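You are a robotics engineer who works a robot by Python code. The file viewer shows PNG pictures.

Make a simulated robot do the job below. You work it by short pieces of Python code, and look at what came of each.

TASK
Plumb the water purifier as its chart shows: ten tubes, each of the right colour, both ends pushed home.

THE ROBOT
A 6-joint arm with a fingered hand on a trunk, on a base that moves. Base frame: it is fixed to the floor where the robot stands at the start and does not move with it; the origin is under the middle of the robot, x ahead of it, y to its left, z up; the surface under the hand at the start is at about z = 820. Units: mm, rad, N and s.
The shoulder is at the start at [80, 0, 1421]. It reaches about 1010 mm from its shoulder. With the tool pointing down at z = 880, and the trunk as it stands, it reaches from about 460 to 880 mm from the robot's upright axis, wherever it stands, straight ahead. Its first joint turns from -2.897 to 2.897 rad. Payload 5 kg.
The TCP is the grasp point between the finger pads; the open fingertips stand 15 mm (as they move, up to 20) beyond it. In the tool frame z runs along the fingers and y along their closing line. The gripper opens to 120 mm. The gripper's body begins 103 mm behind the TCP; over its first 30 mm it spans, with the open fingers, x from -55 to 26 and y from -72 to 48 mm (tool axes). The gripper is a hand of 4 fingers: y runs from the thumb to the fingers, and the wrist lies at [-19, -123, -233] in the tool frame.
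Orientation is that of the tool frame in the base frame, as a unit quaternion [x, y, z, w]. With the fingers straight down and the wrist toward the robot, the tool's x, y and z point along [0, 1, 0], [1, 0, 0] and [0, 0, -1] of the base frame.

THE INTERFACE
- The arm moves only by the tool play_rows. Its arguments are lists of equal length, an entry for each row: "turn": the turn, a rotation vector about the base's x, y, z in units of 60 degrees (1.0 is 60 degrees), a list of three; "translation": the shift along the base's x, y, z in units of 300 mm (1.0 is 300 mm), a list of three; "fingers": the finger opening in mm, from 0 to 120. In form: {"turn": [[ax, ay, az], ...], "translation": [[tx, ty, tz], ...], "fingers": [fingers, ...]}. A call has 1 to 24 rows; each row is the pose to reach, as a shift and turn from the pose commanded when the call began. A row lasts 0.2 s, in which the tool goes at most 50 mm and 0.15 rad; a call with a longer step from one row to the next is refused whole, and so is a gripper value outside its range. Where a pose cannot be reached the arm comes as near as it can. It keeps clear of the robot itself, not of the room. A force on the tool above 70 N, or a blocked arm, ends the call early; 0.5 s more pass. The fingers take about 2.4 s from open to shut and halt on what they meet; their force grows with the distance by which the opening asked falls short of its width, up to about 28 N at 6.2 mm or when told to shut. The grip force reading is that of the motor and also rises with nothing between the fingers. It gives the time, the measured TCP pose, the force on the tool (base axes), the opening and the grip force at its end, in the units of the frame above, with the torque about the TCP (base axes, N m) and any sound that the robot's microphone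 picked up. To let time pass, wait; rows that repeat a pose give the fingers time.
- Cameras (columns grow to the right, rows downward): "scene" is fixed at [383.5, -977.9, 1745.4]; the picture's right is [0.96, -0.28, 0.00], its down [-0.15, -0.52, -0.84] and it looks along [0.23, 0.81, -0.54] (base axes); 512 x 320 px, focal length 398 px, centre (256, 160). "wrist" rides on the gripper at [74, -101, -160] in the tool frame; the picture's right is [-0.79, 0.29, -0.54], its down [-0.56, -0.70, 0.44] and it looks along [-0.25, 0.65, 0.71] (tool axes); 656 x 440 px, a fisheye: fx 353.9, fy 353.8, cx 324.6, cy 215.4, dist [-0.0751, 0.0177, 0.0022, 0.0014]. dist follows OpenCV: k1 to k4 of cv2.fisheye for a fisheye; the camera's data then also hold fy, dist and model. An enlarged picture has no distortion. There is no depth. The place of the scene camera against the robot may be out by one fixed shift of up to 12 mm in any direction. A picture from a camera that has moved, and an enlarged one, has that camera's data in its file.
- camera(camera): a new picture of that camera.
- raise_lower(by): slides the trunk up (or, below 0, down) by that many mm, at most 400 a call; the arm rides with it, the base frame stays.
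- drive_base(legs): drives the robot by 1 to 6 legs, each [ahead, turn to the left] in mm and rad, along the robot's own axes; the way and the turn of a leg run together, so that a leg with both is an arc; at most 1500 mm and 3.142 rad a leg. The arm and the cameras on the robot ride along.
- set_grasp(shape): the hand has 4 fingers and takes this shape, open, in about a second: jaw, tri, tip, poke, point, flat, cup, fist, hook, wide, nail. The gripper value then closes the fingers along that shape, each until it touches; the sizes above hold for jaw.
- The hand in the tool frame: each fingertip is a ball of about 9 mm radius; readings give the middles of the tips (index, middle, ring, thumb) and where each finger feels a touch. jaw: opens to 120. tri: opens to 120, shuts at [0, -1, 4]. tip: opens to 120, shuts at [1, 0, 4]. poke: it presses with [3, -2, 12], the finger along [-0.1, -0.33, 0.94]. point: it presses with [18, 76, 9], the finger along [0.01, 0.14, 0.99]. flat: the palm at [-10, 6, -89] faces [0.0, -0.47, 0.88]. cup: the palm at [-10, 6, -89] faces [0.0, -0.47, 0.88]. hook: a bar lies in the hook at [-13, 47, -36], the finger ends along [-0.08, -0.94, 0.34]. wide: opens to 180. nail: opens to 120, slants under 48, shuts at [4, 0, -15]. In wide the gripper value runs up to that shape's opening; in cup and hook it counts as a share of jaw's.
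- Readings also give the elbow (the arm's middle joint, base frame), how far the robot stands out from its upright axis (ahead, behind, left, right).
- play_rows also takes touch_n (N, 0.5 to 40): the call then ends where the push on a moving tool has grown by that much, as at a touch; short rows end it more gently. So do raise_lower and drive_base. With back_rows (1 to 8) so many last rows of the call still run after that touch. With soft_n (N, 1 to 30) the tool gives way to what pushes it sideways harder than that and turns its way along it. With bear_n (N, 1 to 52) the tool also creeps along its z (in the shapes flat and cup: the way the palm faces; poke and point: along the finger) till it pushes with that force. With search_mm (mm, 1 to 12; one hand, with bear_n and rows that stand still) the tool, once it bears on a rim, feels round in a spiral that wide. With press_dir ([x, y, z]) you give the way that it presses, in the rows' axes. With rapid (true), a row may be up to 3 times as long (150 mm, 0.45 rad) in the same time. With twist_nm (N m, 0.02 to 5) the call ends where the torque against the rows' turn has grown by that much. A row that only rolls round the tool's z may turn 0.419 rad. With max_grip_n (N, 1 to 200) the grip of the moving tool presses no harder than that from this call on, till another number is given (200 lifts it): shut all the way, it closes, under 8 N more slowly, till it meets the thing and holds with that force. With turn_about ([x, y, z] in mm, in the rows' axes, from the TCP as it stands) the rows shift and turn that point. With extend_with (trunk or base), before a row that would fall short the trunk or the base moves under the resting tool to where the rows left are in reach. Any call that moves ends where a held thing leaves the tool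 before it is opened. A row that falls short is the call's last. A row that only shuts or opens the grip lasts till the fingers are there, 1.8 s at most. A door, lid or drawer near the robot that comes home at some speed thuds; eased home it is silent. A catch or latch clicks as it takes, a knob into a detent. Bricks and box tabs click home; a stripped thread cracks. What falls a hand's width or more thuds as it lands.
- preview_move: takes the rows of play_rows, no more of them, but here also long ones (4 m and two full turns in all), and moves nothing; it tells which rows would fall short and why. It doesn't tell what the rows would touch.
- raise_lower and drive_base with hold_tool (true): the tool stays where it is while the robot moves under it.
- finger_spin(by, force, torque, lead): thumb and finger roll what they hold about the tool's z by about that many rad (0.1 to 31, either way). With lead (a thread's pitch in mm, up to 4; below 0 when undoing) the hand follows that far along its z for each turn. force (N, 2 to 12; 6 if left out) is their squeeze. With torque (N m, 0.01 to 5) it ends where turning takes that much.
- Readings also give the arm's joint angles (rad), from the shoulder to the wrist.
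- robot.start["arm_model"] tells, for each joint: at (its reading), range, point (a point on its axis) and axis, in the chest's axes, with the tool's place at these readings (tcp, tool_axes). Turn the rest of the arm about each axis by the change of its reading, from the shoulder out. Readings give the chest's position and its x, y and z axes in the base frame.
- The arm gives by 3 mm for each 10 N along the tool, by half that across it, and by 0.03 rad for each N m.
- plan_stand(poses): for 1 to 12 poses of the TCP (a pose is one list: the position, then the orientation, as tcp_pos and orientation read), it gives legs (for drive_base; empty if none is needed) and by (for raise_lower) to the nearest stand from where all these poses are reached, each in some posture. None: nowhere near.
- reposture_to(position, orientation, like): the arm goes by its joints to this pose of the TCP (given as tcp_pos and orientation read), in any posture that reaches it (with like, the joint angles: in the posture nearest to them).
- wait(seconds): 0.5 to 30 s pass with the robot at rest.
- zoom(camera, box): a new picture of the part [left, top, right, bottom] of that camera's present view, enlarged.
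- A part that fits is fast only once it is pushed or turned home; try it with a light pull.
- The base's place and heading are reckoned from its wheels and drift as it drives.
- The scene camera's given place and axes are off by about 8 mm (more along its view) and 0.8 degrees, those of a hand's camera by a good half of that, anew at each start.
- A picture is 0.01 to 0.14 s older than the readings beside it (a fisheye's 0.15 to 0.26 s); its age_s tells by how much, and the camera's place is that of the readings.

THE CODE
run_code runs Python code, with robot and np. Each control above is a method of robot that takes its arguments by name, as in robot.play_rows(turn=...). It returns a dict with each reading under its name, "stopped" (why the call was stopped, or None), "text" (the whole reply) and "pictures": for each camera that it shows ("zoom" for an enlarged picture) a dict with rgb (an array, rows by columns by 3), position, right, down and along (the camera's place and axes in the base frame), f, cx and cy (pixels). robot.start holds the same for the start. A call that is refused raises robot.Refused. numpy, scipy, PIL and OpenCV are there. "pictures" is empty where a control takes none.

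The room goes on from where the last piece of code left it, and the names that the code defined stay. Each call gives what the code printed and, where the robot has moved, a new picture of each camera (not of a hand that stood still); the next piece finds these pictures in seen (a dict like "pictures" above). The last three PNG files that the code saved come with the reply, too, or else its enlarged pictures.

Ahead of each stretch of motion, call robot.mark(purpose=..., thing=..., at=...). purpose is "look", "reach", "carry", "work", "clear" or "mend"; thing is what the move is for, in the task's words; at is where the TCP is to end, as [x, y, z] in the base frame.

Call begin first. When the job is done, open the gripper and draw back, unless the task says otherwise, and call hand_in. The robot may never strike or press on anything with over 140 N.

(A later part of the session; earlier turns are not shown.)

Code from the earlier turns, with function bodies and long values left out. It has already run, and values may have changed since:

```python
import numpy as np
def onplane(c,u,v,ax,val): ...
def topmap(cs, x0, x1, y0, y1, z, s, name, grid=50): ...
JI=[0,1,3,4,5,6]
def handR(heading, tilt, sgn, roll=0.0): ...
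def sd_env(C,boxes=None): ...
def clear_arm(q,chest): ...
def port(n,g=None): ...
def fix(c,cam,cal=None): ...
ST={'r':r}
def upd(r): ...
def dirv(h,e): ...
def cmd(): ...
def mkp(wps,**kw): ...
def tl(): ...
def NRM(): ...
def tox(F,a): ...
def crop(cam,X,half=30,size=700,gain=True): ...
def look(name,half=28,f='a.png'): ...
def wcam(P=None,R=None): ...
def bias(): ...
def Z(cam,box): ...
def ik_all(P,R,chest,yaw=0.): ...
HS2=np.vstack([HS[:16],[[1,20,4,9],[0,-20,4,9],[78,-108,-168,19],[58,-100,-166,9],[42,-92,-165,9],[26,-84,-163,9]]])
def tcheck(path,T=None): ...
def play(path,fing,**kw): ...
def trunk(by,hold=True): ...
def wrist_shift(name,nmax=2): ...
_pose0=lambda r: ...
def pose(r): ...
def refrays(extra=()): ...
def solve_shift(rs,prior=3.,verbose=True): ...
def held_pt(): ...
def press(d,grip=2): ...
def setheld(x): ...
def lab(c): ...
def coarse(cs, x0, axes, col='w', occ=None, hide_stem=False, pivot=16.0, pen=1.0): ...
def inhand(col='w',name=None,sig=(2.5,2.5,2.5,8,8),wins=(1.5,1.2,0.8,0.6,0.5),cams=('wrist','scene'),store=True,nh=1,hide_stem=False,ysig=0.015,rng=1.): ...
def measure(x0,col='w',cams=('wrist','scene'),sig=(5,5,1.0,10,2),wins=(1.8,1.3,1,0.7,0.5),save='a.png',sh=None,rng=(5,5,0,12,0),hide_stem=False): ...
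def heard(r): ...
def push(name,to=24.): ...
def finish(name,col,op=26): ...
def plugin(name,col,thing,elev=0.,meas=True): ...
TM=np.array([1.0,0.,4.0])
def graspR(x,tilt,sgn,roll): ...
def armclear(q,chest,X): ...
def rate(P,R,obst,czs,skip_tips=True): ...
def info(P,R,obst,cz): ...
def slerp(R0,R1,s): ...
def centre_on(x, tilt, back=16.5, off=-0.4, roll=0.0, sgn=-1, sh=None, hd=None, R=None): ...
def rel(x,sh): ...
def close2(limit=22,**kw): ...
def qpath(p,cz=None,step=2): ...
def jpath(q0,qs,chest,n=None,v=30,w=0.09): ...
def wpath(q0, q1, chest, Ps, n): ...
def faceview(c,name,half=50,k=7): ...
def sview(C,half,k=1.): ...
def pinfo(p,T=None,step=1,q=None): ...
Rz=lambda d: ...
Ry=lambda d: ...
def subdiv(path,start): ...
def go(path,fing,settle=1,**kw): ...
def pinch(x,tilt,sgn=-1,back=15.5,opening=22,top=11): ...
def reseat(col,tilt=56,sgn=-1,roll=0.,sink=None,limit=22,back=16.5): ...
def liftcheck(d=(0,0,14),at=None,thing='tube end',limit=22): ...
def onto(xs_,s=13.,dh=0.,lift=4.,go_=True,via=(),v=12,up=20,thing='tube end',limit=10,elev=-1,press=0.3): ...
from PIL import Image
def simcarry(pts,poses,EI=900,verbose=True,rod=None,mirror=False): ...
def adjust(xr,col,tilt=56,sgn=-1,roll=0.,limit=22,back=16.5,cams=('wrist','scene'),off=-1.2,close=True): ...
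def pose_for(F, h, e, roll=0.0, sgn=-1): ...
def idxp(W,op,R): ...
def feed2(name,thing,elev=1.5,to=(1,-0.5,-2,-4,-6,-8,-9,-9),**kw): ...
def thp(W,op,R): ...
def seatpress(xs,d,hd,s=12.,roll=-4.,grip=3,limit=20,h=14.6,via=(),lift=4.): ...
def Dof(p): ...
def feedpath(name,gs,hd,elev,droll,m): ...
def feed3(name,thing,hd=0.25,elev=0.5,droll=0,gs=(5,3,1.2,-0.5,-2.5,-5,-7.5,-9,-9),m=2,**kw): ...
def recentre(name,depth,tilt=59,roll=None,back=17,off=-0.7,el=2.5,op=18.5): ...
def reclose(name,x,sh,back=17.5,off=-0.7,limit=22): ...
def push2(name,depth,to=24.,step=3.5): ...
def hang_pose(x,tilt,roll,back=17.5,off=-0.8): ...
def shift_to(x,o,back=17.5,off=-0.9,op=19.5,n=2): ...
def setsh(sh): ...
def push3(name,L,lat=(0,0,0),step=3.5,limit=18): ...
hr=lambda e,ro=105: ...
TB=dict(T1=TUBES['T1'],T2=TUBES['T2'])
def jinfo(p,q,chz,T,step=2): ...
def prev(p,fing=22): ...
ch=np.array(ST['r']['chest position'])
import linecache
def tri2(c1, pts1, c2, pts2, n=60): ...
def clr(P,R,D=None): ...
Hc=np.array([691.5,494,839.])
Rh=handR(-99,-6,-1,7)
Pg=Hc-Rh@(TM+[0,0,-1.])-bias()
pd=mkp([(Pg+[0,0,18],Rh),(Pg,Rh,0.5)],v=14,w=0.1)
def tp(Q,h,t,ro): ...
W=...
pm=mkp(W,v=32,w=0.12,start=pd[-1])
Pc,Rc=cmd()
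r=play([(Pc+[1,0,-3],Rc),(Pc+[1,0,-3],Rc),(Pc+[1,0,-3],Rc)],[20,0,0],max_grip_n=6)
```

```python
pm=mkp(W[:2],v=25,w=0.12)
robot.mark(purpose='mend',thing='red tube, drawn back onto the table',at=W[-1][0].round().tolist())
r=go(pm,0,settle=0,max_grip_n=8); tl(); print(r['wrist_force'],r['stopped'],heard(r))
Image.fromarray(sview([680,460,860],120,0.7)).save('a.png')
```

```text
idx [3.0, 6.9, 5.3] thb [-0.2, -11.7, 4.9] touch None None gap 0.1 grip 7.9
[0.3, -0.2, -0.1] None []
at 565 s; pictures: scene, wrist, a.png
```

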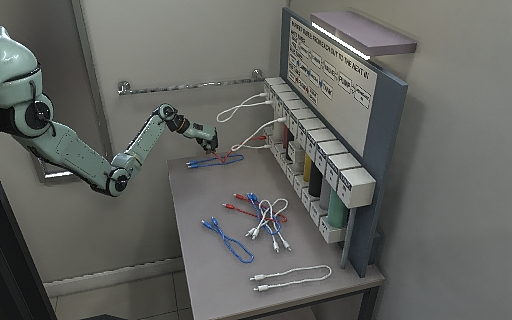

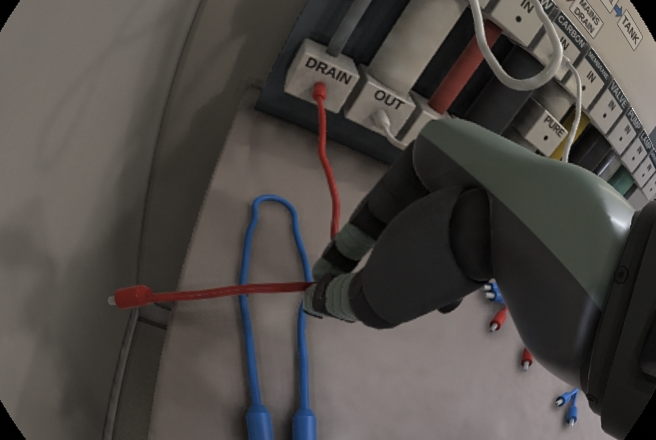

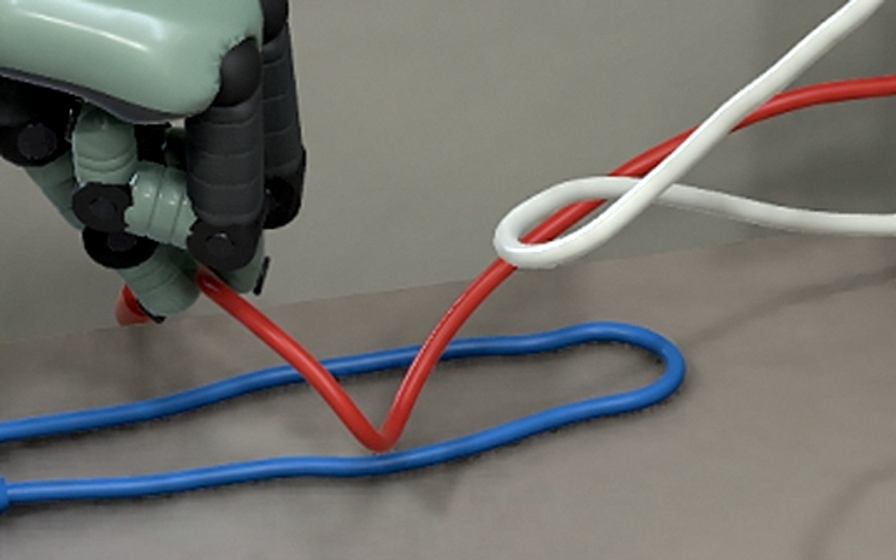

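```python
W2=[tp([575,340,915],-122,-14,8),tp([575,285,900],-150,-18,5),tp([595,295,850],-160,-18,3)]
pm=mkp(W2,v=30,w=0.11); tcheck(pm,TB)
r=go(pm,0,settle=0,max_grip_n=8); tl(); print(r['wrist_force'],r['stopped'],heard(r))
Image.fromarray(sview([680,380,860],130,0.7)).save('a.png')
```

```text
tubes: ['T1 20 (row 0, ball 11, [ 639.  404. 1022.])']
   idx [4.3, 5.4, 5.8] thb [1.4, -12.7, 4.8] touch None None gap 0.1 grip 8.1
[7.3, 6.2, 1.8] None []
at 569 s; pictures: scene, wrist, a.png
```

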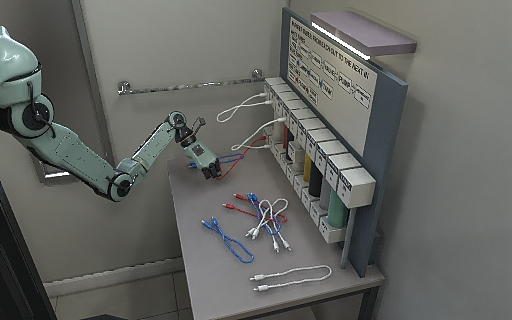

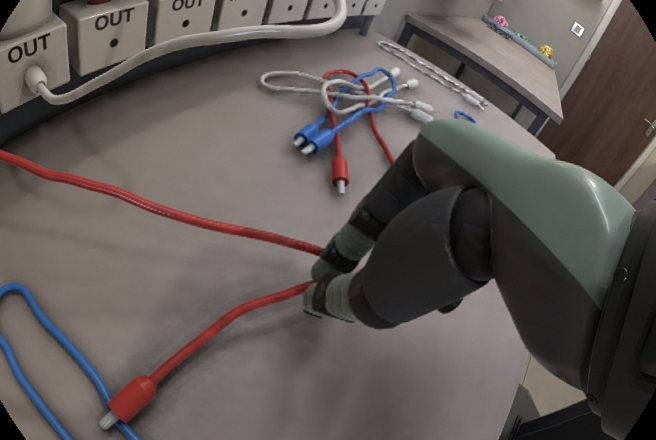

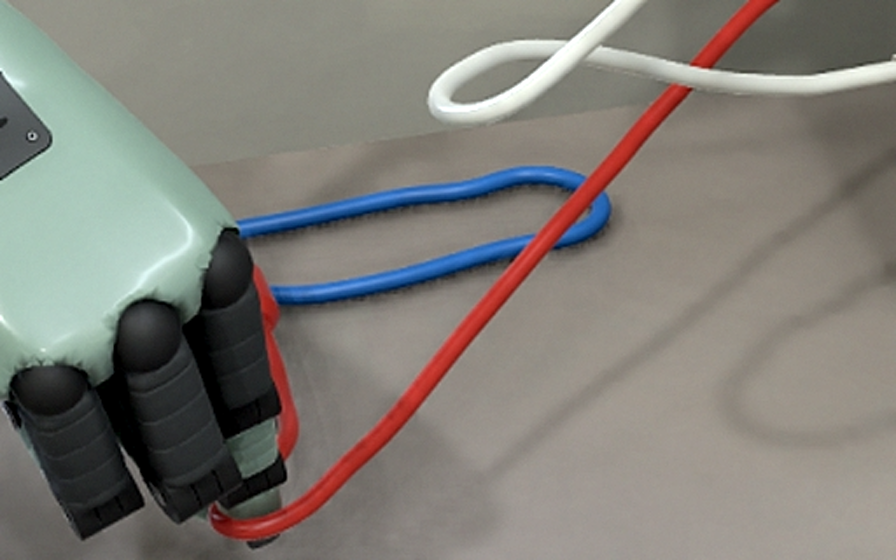

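```python
W3=[tp([606,330,848],-140,-15,5),tp([612,385,838],-108,-8,5)]
pm=mkp(W3,v=22,w=0.12); tcheck(pm,TB)
robot.mark(purpose='mend',thing='red tube, laid down slack',at=W3[-1][0].round().tolist())
r=go(pm,0,settle=0,max_grip_n=8); tl(); print(r['wrist_force'],r['stopped'],heard(r))
Image.fromarray(sview([690,420,860],130,0.7)).save('a.png'); look('b0',f='b.png')
```

```text
tubes: ['T2 37 (row 4, ball 2, [658. 287. 977.])']
   idx [2.9, 6.6, 6.3] thb [1.4, -12.7, 4.8] touch None None gap 0.1 grip 8.1
[-0.3, -0.5, -0.4] None []
at 571 s; pictures: scene, wrist, a.png, b.png
```

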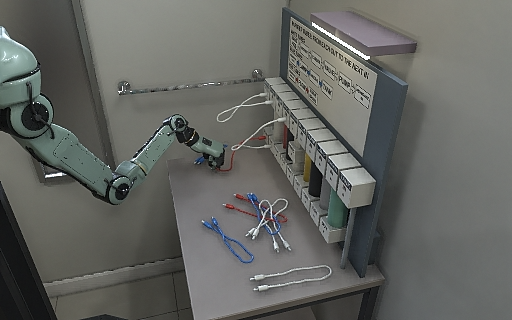

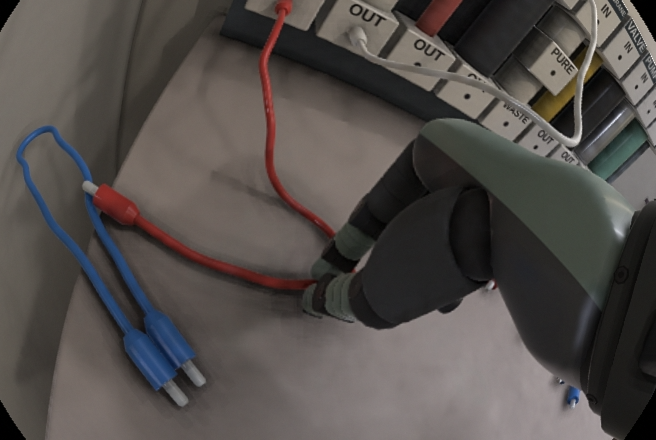

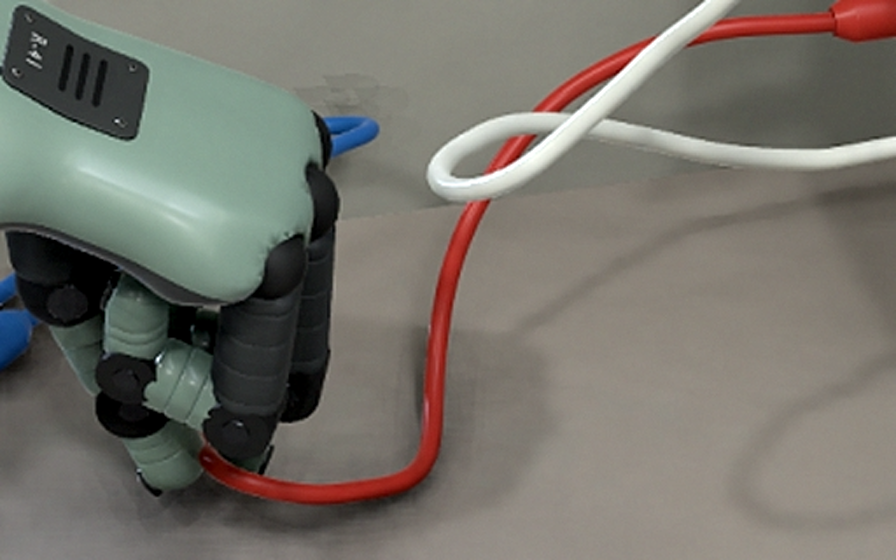

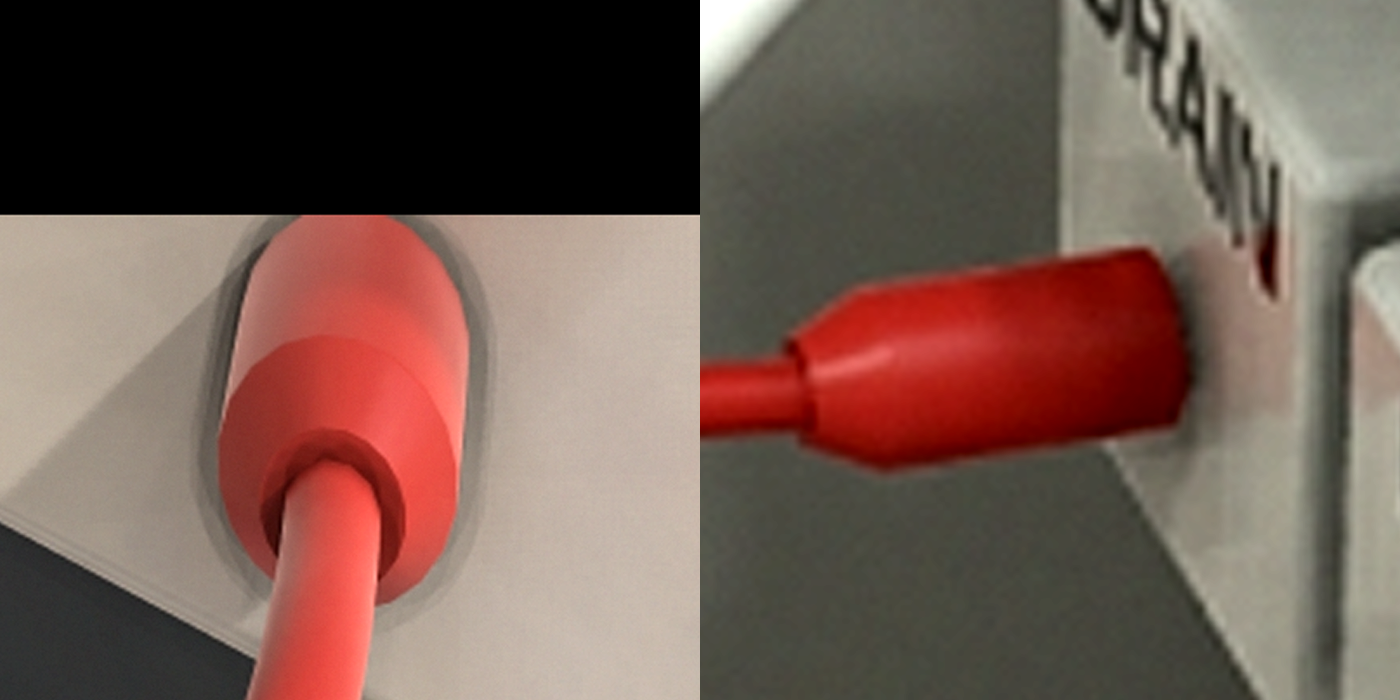

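```python
cw=fix(Z('wrist',[0,110,320,430]),'wrist'); Image.fromarray(np.clip(cw['rgb']*1.6,0,255).astype(np.uint8)).save('b.png')
ws=[fix(robot.camera(camera='wrist')['pictures']['wrist'],'wrist'),cw]
topmap(ws,450,860,300,680,825,2.0,'a.png')
```

```text
at 571 s; pictures: b.png, a.png
```

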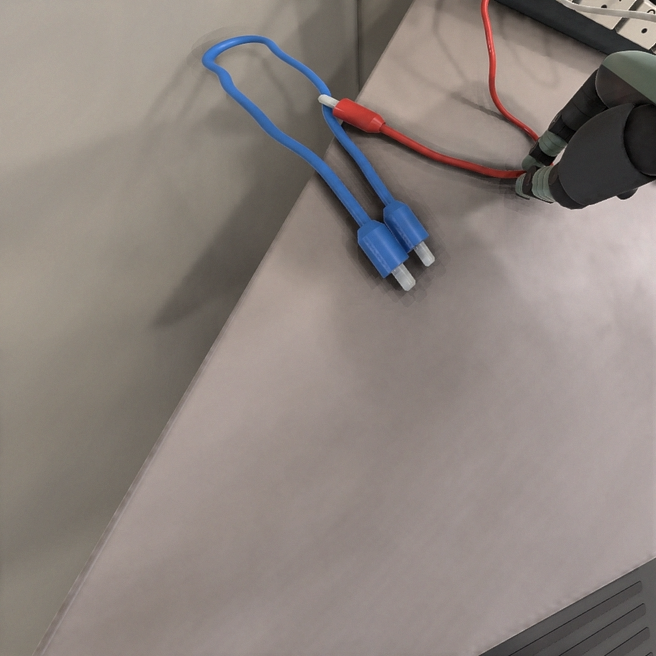

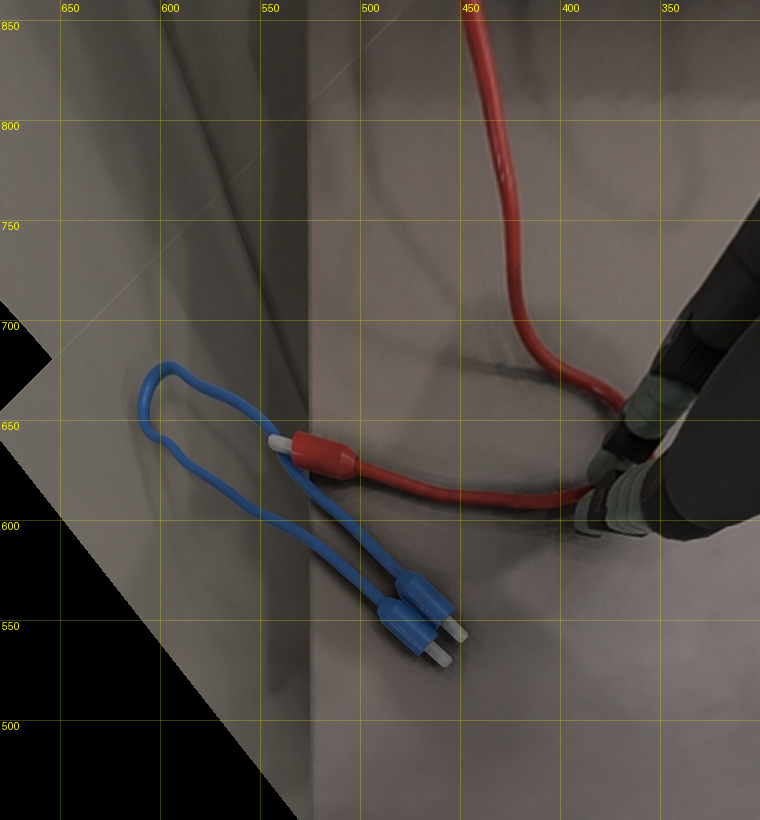

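```python
W4=[tp([606,362,872],-106,-8,5),tp([590,345,925],-85,-8,5),tp([580,350,930],-30,-5,0),tp([575,360,930],30,0,-12),tp([575,372,915],80,3,-28),tp([575,380,870],112,5,-40)]
pm=mkp(W4,v=28,w=0.13); pinfo(pm,TB); print(Dof(pm))
for k,(P,R) in enumerate(pm):
    if k%3==0: Q=P+R@TM; print(k,'dist',np.linalg.norm(Q-port('b0')).round(),'free end',(Q+150*R[:,0]-[0,0,55]).round())
```

```text
0  [610. 379. 849.] [-0.78  0.41  1.52 -0.57 -1.44  1.05] arm 164 env 14 
1  [607. 368. 866.] [-0.76  0.4   1.6  -0.55 -1.48  0.98] arm 171 env 32 
2  [602. 357. 887.] [-0.73  0.37  1.7  -0.49 -1.5   0.86] arm 178 env 52 T2 28
3  [597. 351. 906.] [-0.69  0.35  1.79 -0.4  -1.5   0.7 ] arm 182 env 71 T2 28
4  [592. 346. 922.] [-0.65  0.34  1.86 -0.29 -1.51  0.55] arm 184 env 87 T2 30
5  [589. 344. 929.] [-0.62  0.34  1.89 -0.18 -1.52  0.41] arm 183 env 94 T2 25
6  [588. 345. 930.] [-0.58  0.35  1.89 -0.08 -1.52  0.28] arm 181 env 96 T2 25
7  [587. 346. 931.] [-0.55  0.36  1.88  0.02 -1.52  0.15] arm 178 env 96 T2 25
8  [585. 346. 931.] [-0.52  0.38  1.85  0.12 -1.54  0.02] arm 175 env 97 T1 28 T2 28
9  [584. 347. 932.] [-0.49  0.41  1.82  0.21 -1.57 -0.11] arm 172 env 98 T1 26
10  [583. 348. 933.] [-0.47  0.43  1.79  0.29 -1.6  -0.23] arm 170 env 99 T1 25
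11  [582. 349. 933.] [-0.45  0.46  1.74  0.37 -1.64 -0.34] arm 169 env 100 T1 22
12  [581. 350. 934.] [-0.44  0.5   1.69  0.42 -1.68 -0.46] arm 169 env 101 T1 17
13  [580. 351. 934.] [-0.44  0.53  1.64  0.46 -1.72 -0.57] arm 169 env 100 T1 12
14  [580. 353. 934.] [-0.44  0.56  1.59  0.49 -1.76 -0.69] arm 171 env 100 T1 8
15  [579. 354. 934.] [-0.45  0.6   1.54  0.51 -1.8  -0.8 ] arm 174 env 100 T1 1
16  [578. 355. 934.] [-0.45  0.63  1.49  0.52 -1.84 -0.91] arm 179 env 99 T1 -2
17  [578. 357. 934.] [-0.46  0.66  1.44  0.52 -1.88 -1.02] arm 182 env 98 T1 3
18  [577. 358. 934.] [-0.48  0.7   1.38  0.52 -1.92 -1.14] arm 175 env 98 T1 11
19  [576. 360. 934.] [-0.49  0.73  1.33  0.5  -1.95 -1.25] arm 169 env 97 T1 16
20  [576. 361. 933.] [-0.51  0.75  1.29  0.48 -1.99 -1.36] arm 166 env 96 T1 21
21 NO [575. 363. 932.] [-0.53  0.76  1.27  0.45 -2.01 -1.48] arm 168 env 94 T1 21
22 NO [575. 364. 930.] [-0.55  0.77  1.26  0.41 -2.01 -1.6 ] arm 173 env 92 T1 23
23 NO [575. 366. 928.] [-0.57  0.77  1.25  0.37 -2.01 -1.72] arm 180 env 89 T1 27
24 NO [574. 368. 926.] [-0.59  0.77  1.26  0.33 -2.01 -1.84] arm 187 env 86 
25 NO [574. 369. 923.] [-0.61  0.76  1.27  0.28 -2.01 -1.97] arm 192 env 83 
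26 NO [574. 371. 921.] [-0.63  0.75  1.28  0.24 -2.01 -2.09] arm 184 env 80 
27 NO [573. 373. 918.] [-0.65  0.74  1.3   0.19 -2.01 -2.22] arm 177 env 77 
28 NO [573. 374. 912.] [-0.66  0.71  1.33  0.15 -2.01 -2.35] arm 174 env 70 
29 NO [573. 375. 903.] [-0.67  0.67  1.37  0.12 -2.01 -2.48] arm 176 env 60 
30 NO [573. 377. 893.] [-0.68  0.63  1.41  0.09 -2.01 -2.6 ] arm 179 env 49 
31 NO [573. 378. 884.] [-0.68  0.6   1.45  0.07 -2.01 -2.73] arm 185 env 39 
32  [572. 379. 876.] [-0.68  0.56  1.48  0.06 -1.98 -2.84] arm 184 env 31 
33  [572. 380. 873.] [-0.68  0.55  1.49  0.06 -1.97 -2.88] arm 183 env 28 
651.0966362589952
0 dist 255.0 free end [654. 522. 811.]
3 dist 270.0 free end [606. 501. 868.]
6 dist 281.0 free end [540. 488. 889.]
9 dist 284.0 free end [487. 462. 888.]
12 dist 287.0 free end [448. 421. 887.]
15 dist 288.0 free end [429. 371. 879.]
18 dist 288.0 free end [431. 319. 875.]
21 dist 287.0 free end [454. 272. 870.]
24 dist 286.0 free end [495. 240. 858.]
27 dist 284.0 free end [547. 224. 852.]
30 dist 283.0 free end [602. 229. 824.]
33 dist 284.0 free end [639. 245. 805.]
at 571 s; pictures: none, as the robot has not moved
```

```python
W4=[tp([606,362,872],-106,-8,5),tp([588,345,922],-85,-8,3),tp([572,345,925],-30,0,-5),tp([566,355,925],30,8,-24),tp([568,370,905],80,8,-42),tp([575,380,865],112,5,-48)]
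pm=mkp(W4,v=28,w=0.14); pinfo(pm,TB,2); print(Dof(pm),len(pm))
for k,(P,R) in enumerate(pm):
    if k%3==0: Q=P+R@TM; print(k,'dist',np.linalg.norm(Q-port('b0')).round(),'free end',(Q+150*R[:,0]-[0,0,55]).round())
```

```text
0  [610. 379. 849.] [-0.78  0.41  1.52 -0.57 -1.44  1.05] arm 164 env 14 
2  [601. 357. 886.] [-0.73  0.37  1.7  -0.48 -1.5   0.85] arm 178 env 52 T2 28
4  [590. 345. 920.] [-0.64  0.35  1.85 -0.26 -1.54  0.53] arm 183 env 86 
6  [584. 344. 927.] [-0.58  0.37  1.87 -0.08 -1.56  0.24] arm 180 env 93 T2 28
8  [580. 344. 928.] [-0.54  0.41  1.83  0.08 -1.6  -0.03] arm 175 env 94 T1 27
10  [576. 345. 928.] [-0.5   0.46  1.77  0.22 -1.67 -0.29] arm 173 env 94 T1 23
12  [572. 346. 929.] [-0.5   0.51  1.7   0.3  -1.75 -0.53] arm 172 env 94 T1 16
14  [571. 349. 929.] [-0.52  0.56  1.63  0.32 -1.82 -0.78] arm 175 env 92 T1 9
16  [569. 352. 929.] [-0.54  0.6   1.57  0.31 -1.88 -1.02] arm 181 env 91 T1 24
18  [567. 355. 929.] [-0.58  0.64  1.51  0.28 -1.95 -1.26] arm 187 env 89 
20  [566. 358. 927.] [-0.62  0.66  1.48  0.23 -2.   -1.51] arm 192 env 86 
22 NO [565. 362. 921.] [-0.65  0.64  1.5   0.16 -2.01 -1.77] arm 193 env 78 
24 NO [565. 366. 915.] [-0.69  0.61  1.53  0.08 -2.01 -2.04] arm 188 env 71 
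26  [566. 370. 908.] [-0.72  0.57  1.56  0.02 -1.99 -2.31] arm 183 env 62 
28  [568. 375. 889.] [-0.72  0.51  1.59  0.   -1.93 -2.58] arm 186 env 43 
30  [571. 379. 871.] [-0.7   0.47  1.6   0.01 -1.87 -2.84] arm 179 env 24 
31  [572. 379. 868.] [-0.7   0.46  1.6   0.01 -1.86 -2.88] arm 177 env 21 
604.521883721574 32
0 dist 255.0 free end [654. 523. 811.]
3 dist 271.0 free end [603. 500. 867.]
6 dist 285.0 free end [533. 486. 881.]
9 dist 291.0 free end [475. 455. 873.]
12 dist 296.0 free end [435. 408. 866.]
15 dist 297.0 free end [420. 353. 854.]
18 dist 298.0 free end [429. 298. 850.]
21 dist 296.0 free end [462. 253. 843.]
24 dist 293.0 free end [513. 227. 835.]
27 dist 289.0 free end [574. 223. 827.]
30 dist 285.0 free end [634. 242. 804.]
at 571 s; pictures: none, as the robot has not moved
```

```python
W4=[tp([606,362,870],-106,-8,5)+(0.6,),tp([592,345,922],-88,-10,3),tp([582,345,925],-25,-8,-10)]
pm=mkp(W4,v=28,w=0.14); tcheck(pm,TB)
robot.mark(purpose='mend',thing='red tube end, round to the right of its first leg',at=[572,379,868])
r=go(pm,0,settle=0,max_grip_n=8); tl(); print(r['wrist_force'],r['stopped'],heard(r))
Image.fromarray(sview([620,420,860],170,0.7)).save('a.png')
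```

```text
tubes: ['T1 2 (row 14, ball 11, [ 638.  399. 1039.])', 'T2 22 (row 4, ball 10, [657. 282. 979.])']
   idx [2.9, 6.6, 6.3] thb [1.4, -12.7, 4.8] touch None None gap 0.1 grip 8.8
[1.7, 1.2, 0.1] None []
at 575 s; pictures: scene, wrist, a.png
```

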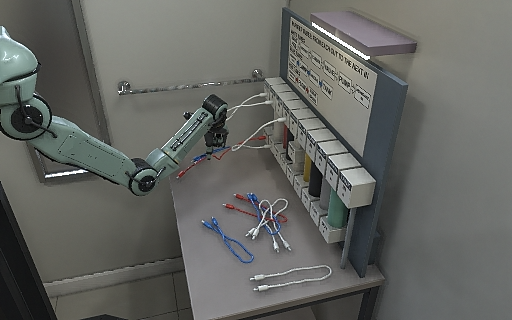

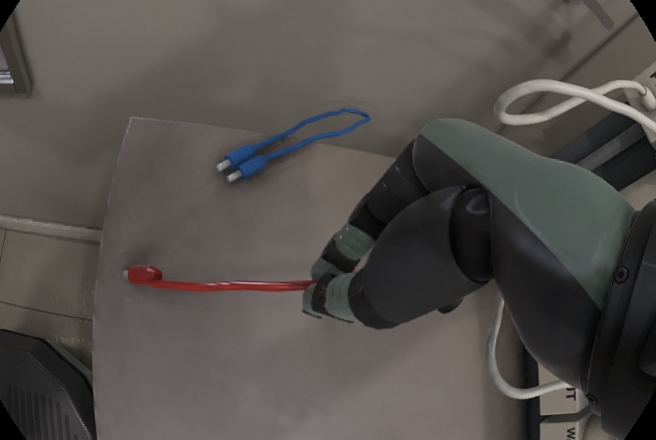

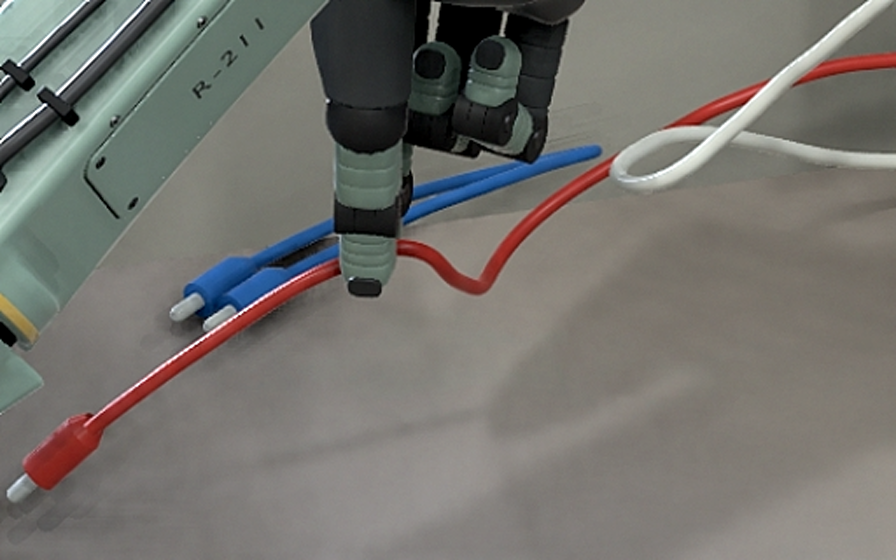

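```python
W4=[tp([584,358,915],25,0,-28),tp([585,372,900],75,0,-46),tp([590,380,868],114,0,-52)]
pm=mkp(W4,v=28,w=0.14); pinfo(pm,TB,2); print([round(np.linalg.norm(P+R@TM-port('b0'))) for P,R in pm[::3]]); prev(pm,0)
```

```text
0  [584. 346. 928.] [-0.45  0.62  1.51  0.39 -1.81 -0.51] arm 177 env 92 T1 -2
2  [584. 349. 926.] [-0.49  0.67  1.42  0.36 -1.86 -0.72] arm 185 env 88 T1 -12
4  [584. 354. 923.] [-0.54  0.72  1.33  0.3  -1.91 -0.95] arm 181 env 84 T1 -4
6  [584. 358. 920.] [-0.59  0.76  1.25  0.22 -1.95 -1.19] arm 185 env 79 T1 5
8  [584. 362. 917.] [-0.64  0.77  1.23  0.13 -1.97 -1.43] arm 175 env 74 T1 16
10  [583. 366. 912.] [-0.69  0.74  1.27  0.03 -1.98 -1.67] arm 155 env 68 
12  [583. 370. 907.] [-0.73  0.7   1.33 -0.06 -1.97 -1.92] arm 142 env 62 
14  [583. 374. 902.] [-0.76  0.64  1.4  -0.13 -1.95 -2.18] arm 139 env 56 
16  [584. 376. 890.] [-0.76  0.56  1.49 -0.14 -1.9  -2.44] arm 157 env 43 
18  [586. 378. 877.] [-0.74  0.49  1.56 -0.1  -1.83 -2.72] arm 182 env 29 
20  [587. 380. 870.] [-0.72  0.45  1.59 -0.08 -1.79 -2.87] arm 178 env 21 
[286, 284, 281, 278, 276, 273, 271]
preview: every row is in reach
fingertips at the last pose, as now bent (base frame): [[587.0, 376.0, 862.0], [532.0, 367.0, 917.0], [518.0, 385.0, 923.0], [596.0, 383.0, 878.0]]
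at 575 s; pictures: scene, wrist
```

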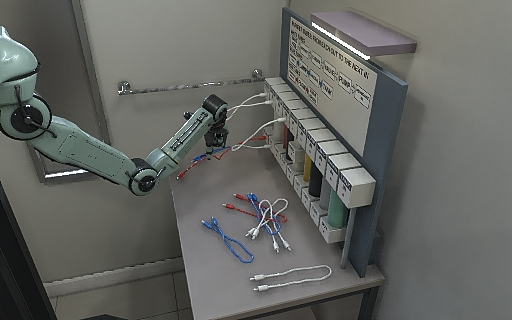

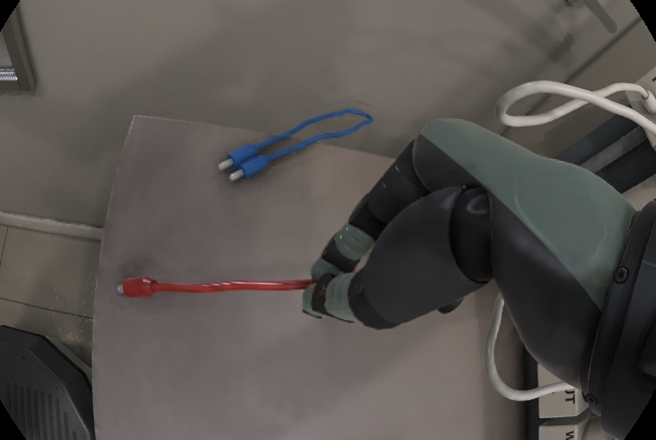

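```python
W4=[tp([574,343,912],0,0,-18),tp([574,350,905],35,0,-30),tp([582,370,895],78,0,-46),tp([590,380,866],114,0,-52)]
pm=mkp(W4,v=28,w=0.14); tcheck(pm,TB); print([round(np.linalg.norm(P+R@TM-port('b0'))) for P,R in pm[::3]])
r=go(pm,0,settle=0,max_grip_n=8); tl(); print(r['wrist_force'],r['stopped'],heard(r))
Image.fromarray(sview([650,360,860],170,0.7)).save('a.png')
```

```text
tubes: ['T1 -3 (row 2, ball 11, [ 637.  400. 1034.])']
[287, 293, 293, 290, 283, 277, 272]
   idx [2.9, 6.6, 6.3] thb [0.3, -12.9, 6.0] touch None None gap 0.1 grip 7.4
[-0.5, -0.1, -0.6] None []
at 580 s; pictures: scene, wrist, a.png
```

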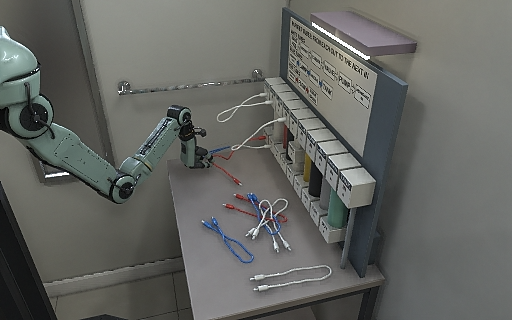

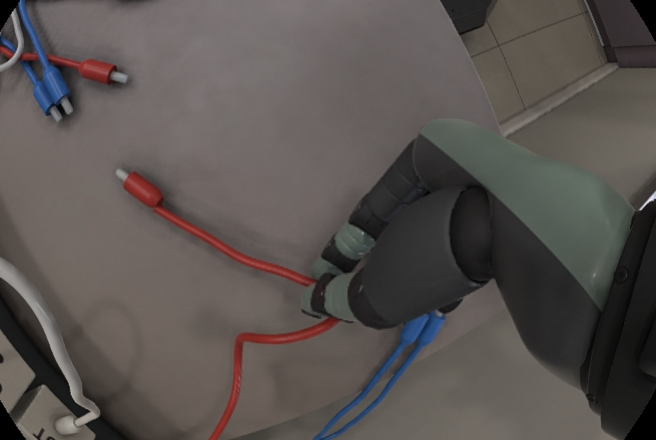

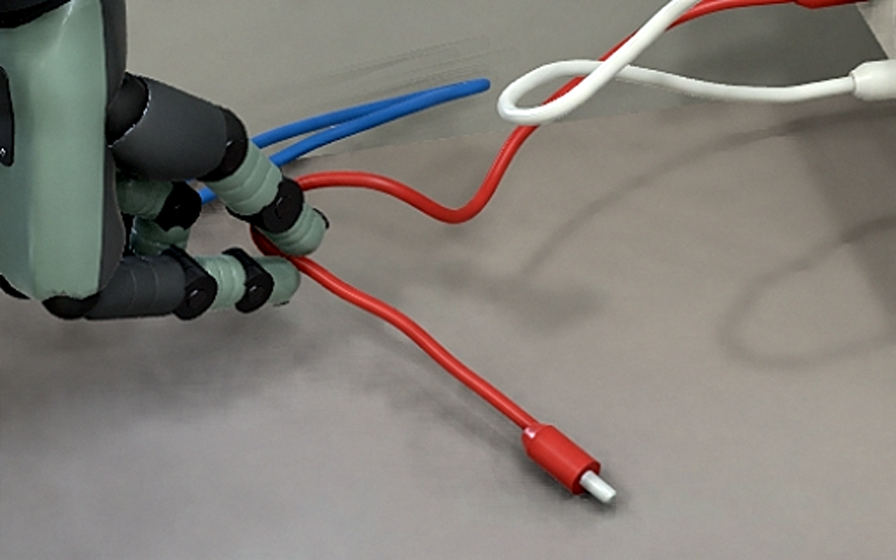

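```python
r=play([cmd()]*4,4.5); tl(); print(r['wrist_force'],r['stopped'],heard(r))
Image.fromarray(sview([650,360,860],170,0.7)).save('a.png')
```

```text
idx [2.3, 12.4, 4.3] thb [0.5, -13.0, 3.6] touch None None gap 7.2 grip 0.1
[0.6, 0.1, 0.3] None []
at 582 s; pictures: scene, wrist, a.png
```

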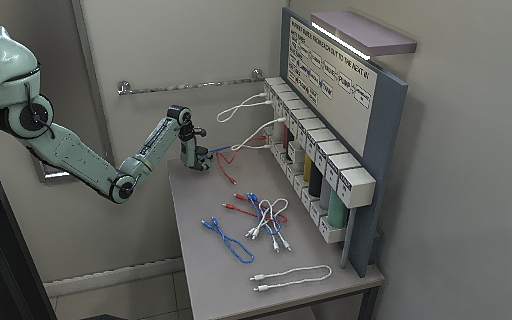

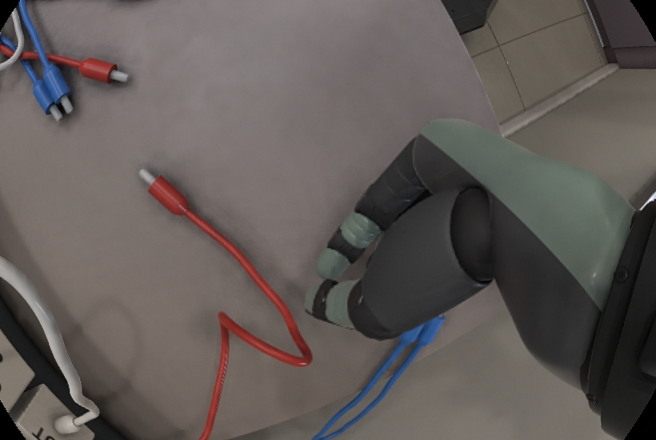

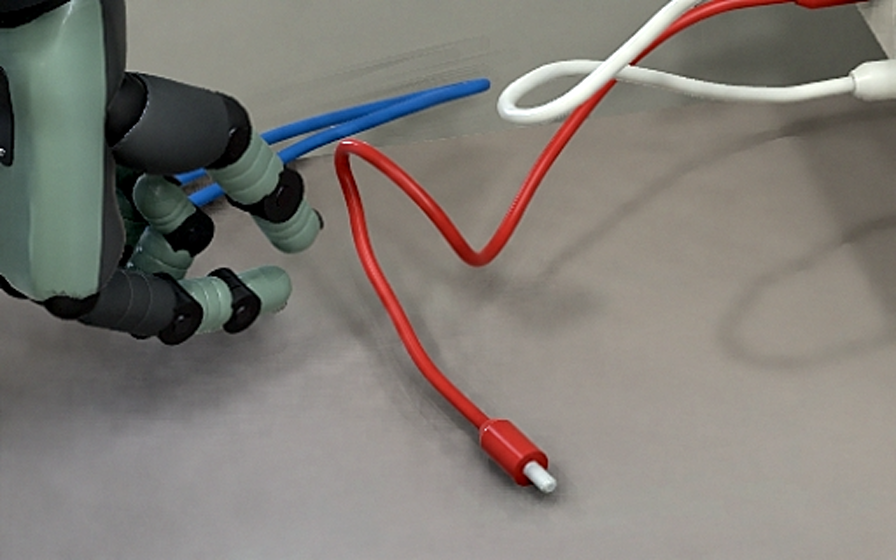

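```python
cw=fix(wcam(),'wrist'); print(onplane(cw,152,182,2,828),onplane(cw,185,210,2,829))
A=onplane(cw,152,182,2,828); B=onplane(cw,185,210,2,829); x0=tox(A,(A-B)/np.linalg.norm(A-B)); x0[4]=-2
xe=measure(x0,'r',sig=(6,6,1.5,10,5),rng=(6,6,0,10,4))
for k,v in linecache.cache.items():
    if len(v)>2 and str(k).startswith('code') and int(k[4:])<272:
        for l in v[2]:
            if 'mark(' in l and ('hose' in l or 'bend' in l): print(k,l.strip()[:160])
```

```text
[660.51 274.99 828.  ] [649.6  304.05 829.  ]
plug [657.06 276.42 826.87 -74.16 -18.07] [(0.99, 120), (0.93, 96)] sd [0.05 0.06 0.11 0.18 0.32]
at 585 s; pictures: a.png
```

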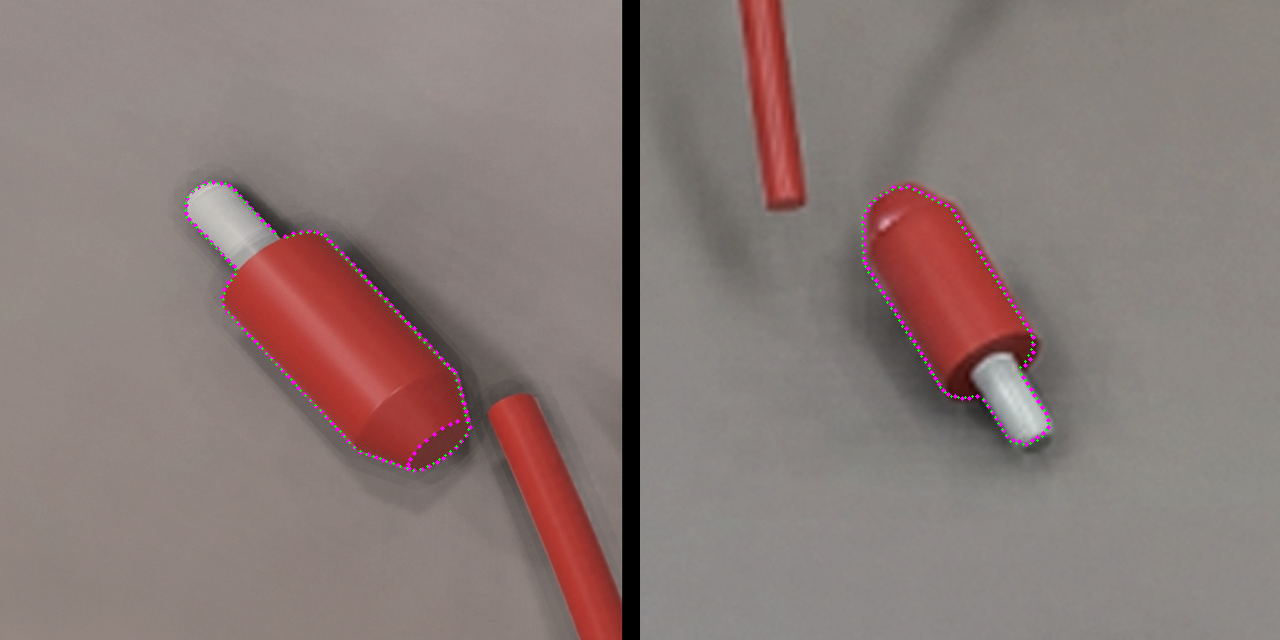

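```python
r=upd(robot.wait(seconds=1.0)); print(heard(r))
Image.fromarray(sview([670,370,860],170,0.7)).save('a.png')
```

```text
[]
at 587 s; pictures: scene, wrist, a.png
```

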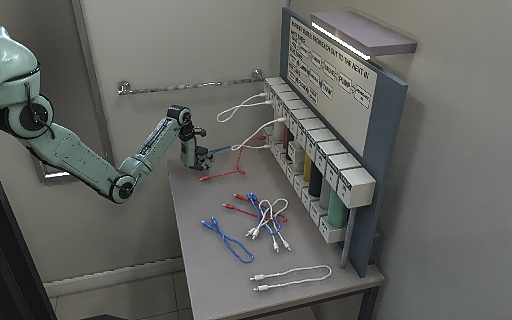

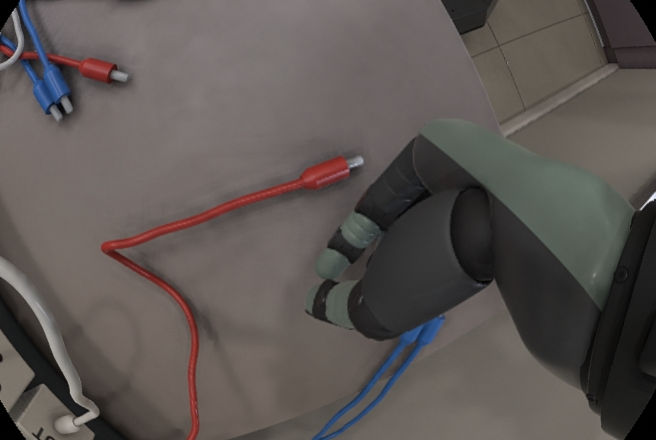

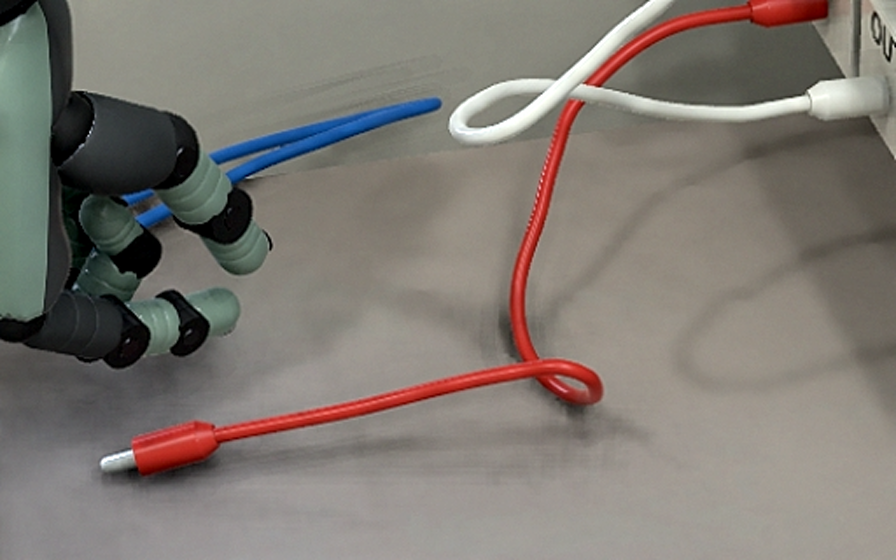

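```python
cw=fix(wcam(),'wrist'); A=onplane(cw,349,166,2,828); B=onplane(cw,305,180,2,831); x0=tox(A,(A-B)/np.linalg.norm(A-B)); print(x0)
xe=measure(x0,'r',sig=(6,6,1.5,10,5),rng=(6,6,0,10,6))
def hose_pose(x,tilt,roll,back=40.,off=-2.,sgn=-1):
    R=graspR(x,tilt,sgn,roll); a=dirv(x[3],x[4]); up=np.cross(a,R[:,1]); up*=np.sign(-up@R[:,2]); up/=np.linalg.norm(up)
    return x[:3]-back*a+off*up-R@TM,R,up
for tilt in (0,10,20,28):
    for roll in (0,-10,-20,-30):
        P,R,up=hose_pose(xe,tilt,roll); o=[]
        for cz in (1340,1440,1540):
            s=ik_all(P,R,np.array([ch[0],ch[1],cz])); o.append(round(s[0][5],2) if s else None)
        print(tilt,roll,clr(P,R),o)
```

```text
[539.57 333.98 828.   167.45  -5.68]
plug [543.59 332.85 826.82 169.25 -15.25] [(0.94, 104), (0.74, 107)] sd [0.06 0.05 0.07 0.18 0.25]
0 0 [1, 90] [np.float64(-2.06), np.float64(-1.72), None]
0 -10 [-5, 89] [np.float64(-2.03), np.float64(-1.77), None]
0 -20 [23, 89] [np.float64(-1.98), np.float64(-1.72), np.float64(-1.4)]
0 -30 [56, 80] [np.float64(-1.9), np.float64(-1.64), np.float64(-1.33)]
10 0 [-16, 70] [np.float64(-2.08), None, None]
10 -10 [-5, 69] [np.float64(-2.08), np.float64(-1.8), None]
10 -20 [13, 66] [np.float64(-2.04), np.float64(-1.78), np.float64(-1.41)]
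10 -30 [44, 63] [np.float64(-1.98), np.float64(-1.71), np.float64(-1.39)]
20 0 [-3, 50] [np.float64(-2.06), None, None]
20 -10 [4, 49] [np.float64(-2.11), np.float64(-1.77), None]
20 -20 [23, 43] [np.float64(-2.09), np.float64(-1.81), None]
20 -30 [42, 42] [np.float64(-2.04), np.float64(-1.77), np.float64(-1.41)]
28 0 [-29, 35] [None, None, None]
28 -10 [-21, 33] [np.float64(-2.1), None, None]
28 -20 [3, 25] [np.float64(-2.11), np.float64(-1.79), None]
28 -30 [37, 23] [np.float64(-2.07), np.float64(-1.79), None]
at 587 s; pictures: a.png
```

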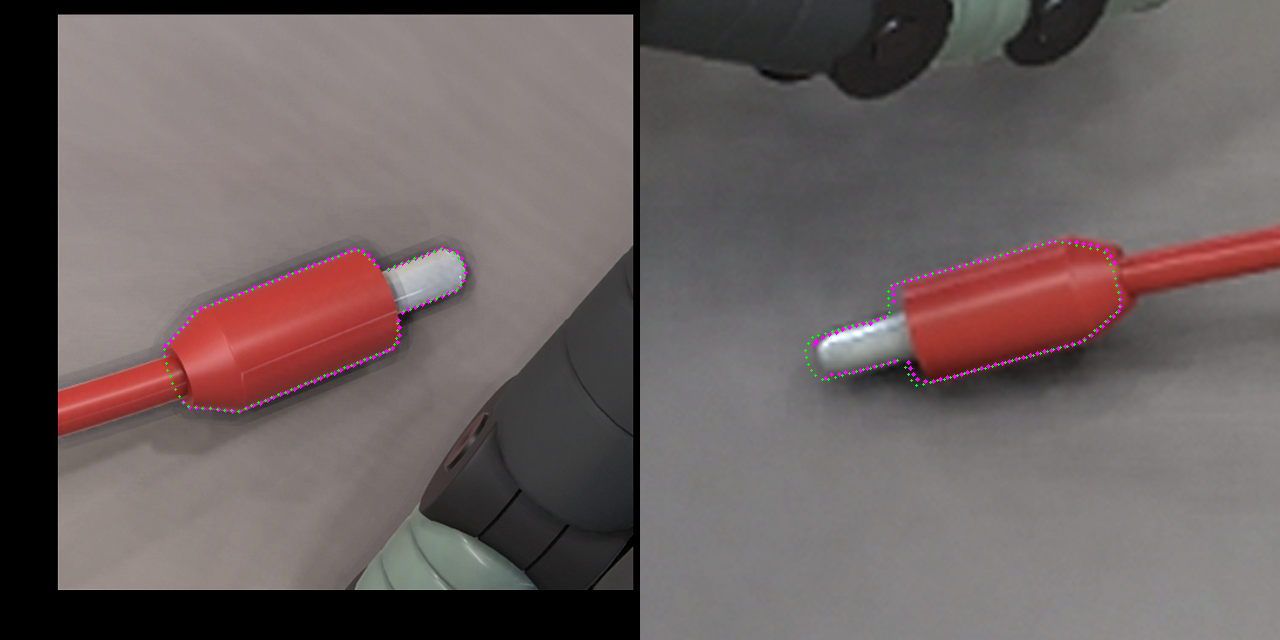

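```python
def port_pose(name,tilt,roll,back=40.,gap=0.,el=0.):
    x=np.r_[port(name)-NRM()*gap,0.25,el]; return hose_pose(x,tilt,roll,back)[:2]
def envc(P,R): return round((sd_env(HS2[:,:3]@R.T+P)-HS2[:,3]).min())
for tilt in (22,28):
    for roll in (20,30,40,50,60,70):
        o=[]
        for gap in (0,30,60,100):
            P,R=port_pose('b2',tilt,roll,gap=gap); o.append(clr(P,R)[1])
        P,R=port_pose('b2',tilt,roll,gap=-5); s=ik_all(P,R,ch)
        print(tilt,roll,'T2',o,'env',envc(P,R),'D %.0f'%Dof([(P,R)]),s[0][JI] if s else None, s and round(clear_arm(s[0],ch)))
Pc,Rc=cmd(); tcheck([(Pc+[0,0,h],Rc) for h in (20,40,60,80)],TB)
```

```text
22 20 T2 [8, -10, -18, -20] env 7 D 719 [-0.16  0.84  0.79  0.98 -1.17 -1.66] 50
22 30 T2 [21, -3, -25, -36] env 7 D 730 [-0.12  0.84  0.69  1.21 -1.14 -1.81] 53
22 40 T2 [25, 4, -15, -27] env 7 D 745 [-0.09  0.9   0.46  1.47 -1.15 -2.02] 57
22 50 T2 [36, 17, 2, -15] env 7 D 764 None []
22 60 T2 [48, 29, 11, -1] env 7 D 787 None []
22 70 T2 [51, 35, 21, 7] env -10 D 812 None []
28 20 T2 [1, -14, -20, -18] env 12 D 701 [-0.17  0.75  0.94  0.96 -1.11 -1.67] 75
28 30 T2 [14, -9, -30, -32] env 12 D 712 [-0.13  0.74  0.86  1.19 -1.07 -1.8 ] 75
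28 40 T2 [19, -2, -20, -27] env 12 D 728 [-0.11  0.76  0.71  1.45 -1.07 -1.98] 80
28 50 T2 [29, 11, -3, -12] env 12 D 748 [-0.09  0.85  0.4   1.74 -1.13 -2.24] 73
28 60 T2 [43, 24, 7, -1] env 11 D 770 None []
28 70 T2 [51, 35, 19, 7] env -13 D 795 None []
  tubes: clear
at 587 s; pictures: none, as the robot has not moved
```

```python
P,R,up=hose_pose(xe,30,-24,40,-2.5)
robot.mark(purpose='reach',thing='second red tube end (to FLOW OUT)',at=P.round().tolist())
r=trunk(80,hold=False); ch=np.array(ST['r']['chest position']); print(ch)
W=[tp([555,345,935],70,0,-38),tp([548,335,925],0,0,-18),tp([548,330,915],-70,0,-8),tp([560,325,900],-135,10,-15),(P+up*28,R)]
pm=mkp(W,v=30,w=0.143); pinfo(pm,TB,2); print(Dof(pm),len(pm))
```

```text
t 588.3 stop None tcp [584.3, 379.1, 949.1] F [0.3, -0.9, 0.1] T [0.01, 0.02, 0.02] gap 7.2 grip 0.1 q [-0.72  0.45  1.6  -0.08 -1.79 -2.86] chest 1417.1
    fingertips: [[2.3, 12.4, 4.3], [-11.0, -5.8, -56.2], [-32.9, -7.8, -66.2], [0.5, -13.0, 3.6]]
[  -0.6    0.3 1417.1]
0  [583. 377. 949.] [-0.73  0.46  1.59 -0.08 -1.81 -2.82] arm 200 env 100 
2  [573. 367. 945.] [-0.74  0.49  1.54 -0.08 -1.88 -2.57] arm 187 env 99 
4  [562. 356. 941.] [-0.73  0.54  1.47 -0.05 -1.94 -2.29] arm 178 env 96 
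6  [553. 347. 938.] [-0.71  0.58  1.41  0.   -1.97 -2.02] arm 179 env 93 
8  [552. 344. 936.] [-0.67  0.59  1.38  0.09 -1.95 -1.76] arm 193 env 92 
10  [551. 342. 934.] [-0.63  0.59  1.38  0.16 -1.91 -1.5 ] arm 211 env 92 
12  [550. 339. 931.] [-0.59  0.58  1.4   0.23 -1.86 -1.25] arm 229 env 91 
14  [549. 337. 929.] [-0.55  0.55  1.43  0.28 -1.81 -1.  ] arm 225 env 90 
16  [549. 335. 927.] [-0.53  0.49  1.52  0.26 -1.74 -0.75] arm 237 env 89 T1 26
18  [549. 333. 925.] [-0.54  0.43  1.6   0.18 -1.67 -0.49] arm 234 env 87 T1 30
20  [549. 332. 923.] [-0.56  0.38  1.67  0.08 -1.61 -0.22] arm 233 env 86 
22  [549. 330. 920.] [-0.6   0.34  1.72 -0.05 -1.58  0.06] arm 234 env 84 
24  [550. 329. 917.] [-0.64  0.33  1.71 -0.19 -1.6   0.35] arm 236 env 81 
26  [553. 327. 914.] [-0.68  0.39  1.63 -0.32 -1.69  0.61] arm 230 env 77 
28  [556. 326. 910.] [-0.7   0.46  1.51 -0.4  -1.8   0.87] arm 203 env 72 
30  [559. 325. 906.] [-0.7   0.54  1.37 -0.43 -1.9   1.12] arm 180 env 68 T2 28
32  [562. 323. 898.] [-0.68  0.6   1.23 -0.39 -1.96  1.38] arm 173 env 59 T2 20
34  [567. 320. 884.] [-0.63  0.64  1.13 -0.29 -1.99  1.65] arm 185 env 45 T1 -7 T2 23
36  [571. 317. 871.] [-0.59  0.67  1.05 -0.17 -1.99  1.92] arm 193 env 31 T1 8 T2 29
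38  [573. 315. 864.] [-0.56  0.68  1.01 -0.1  -1.99  2.06] arm 182 env 23 T2 27
692.4460843449768 39
at 588 s; pictures: scene, wrist
```

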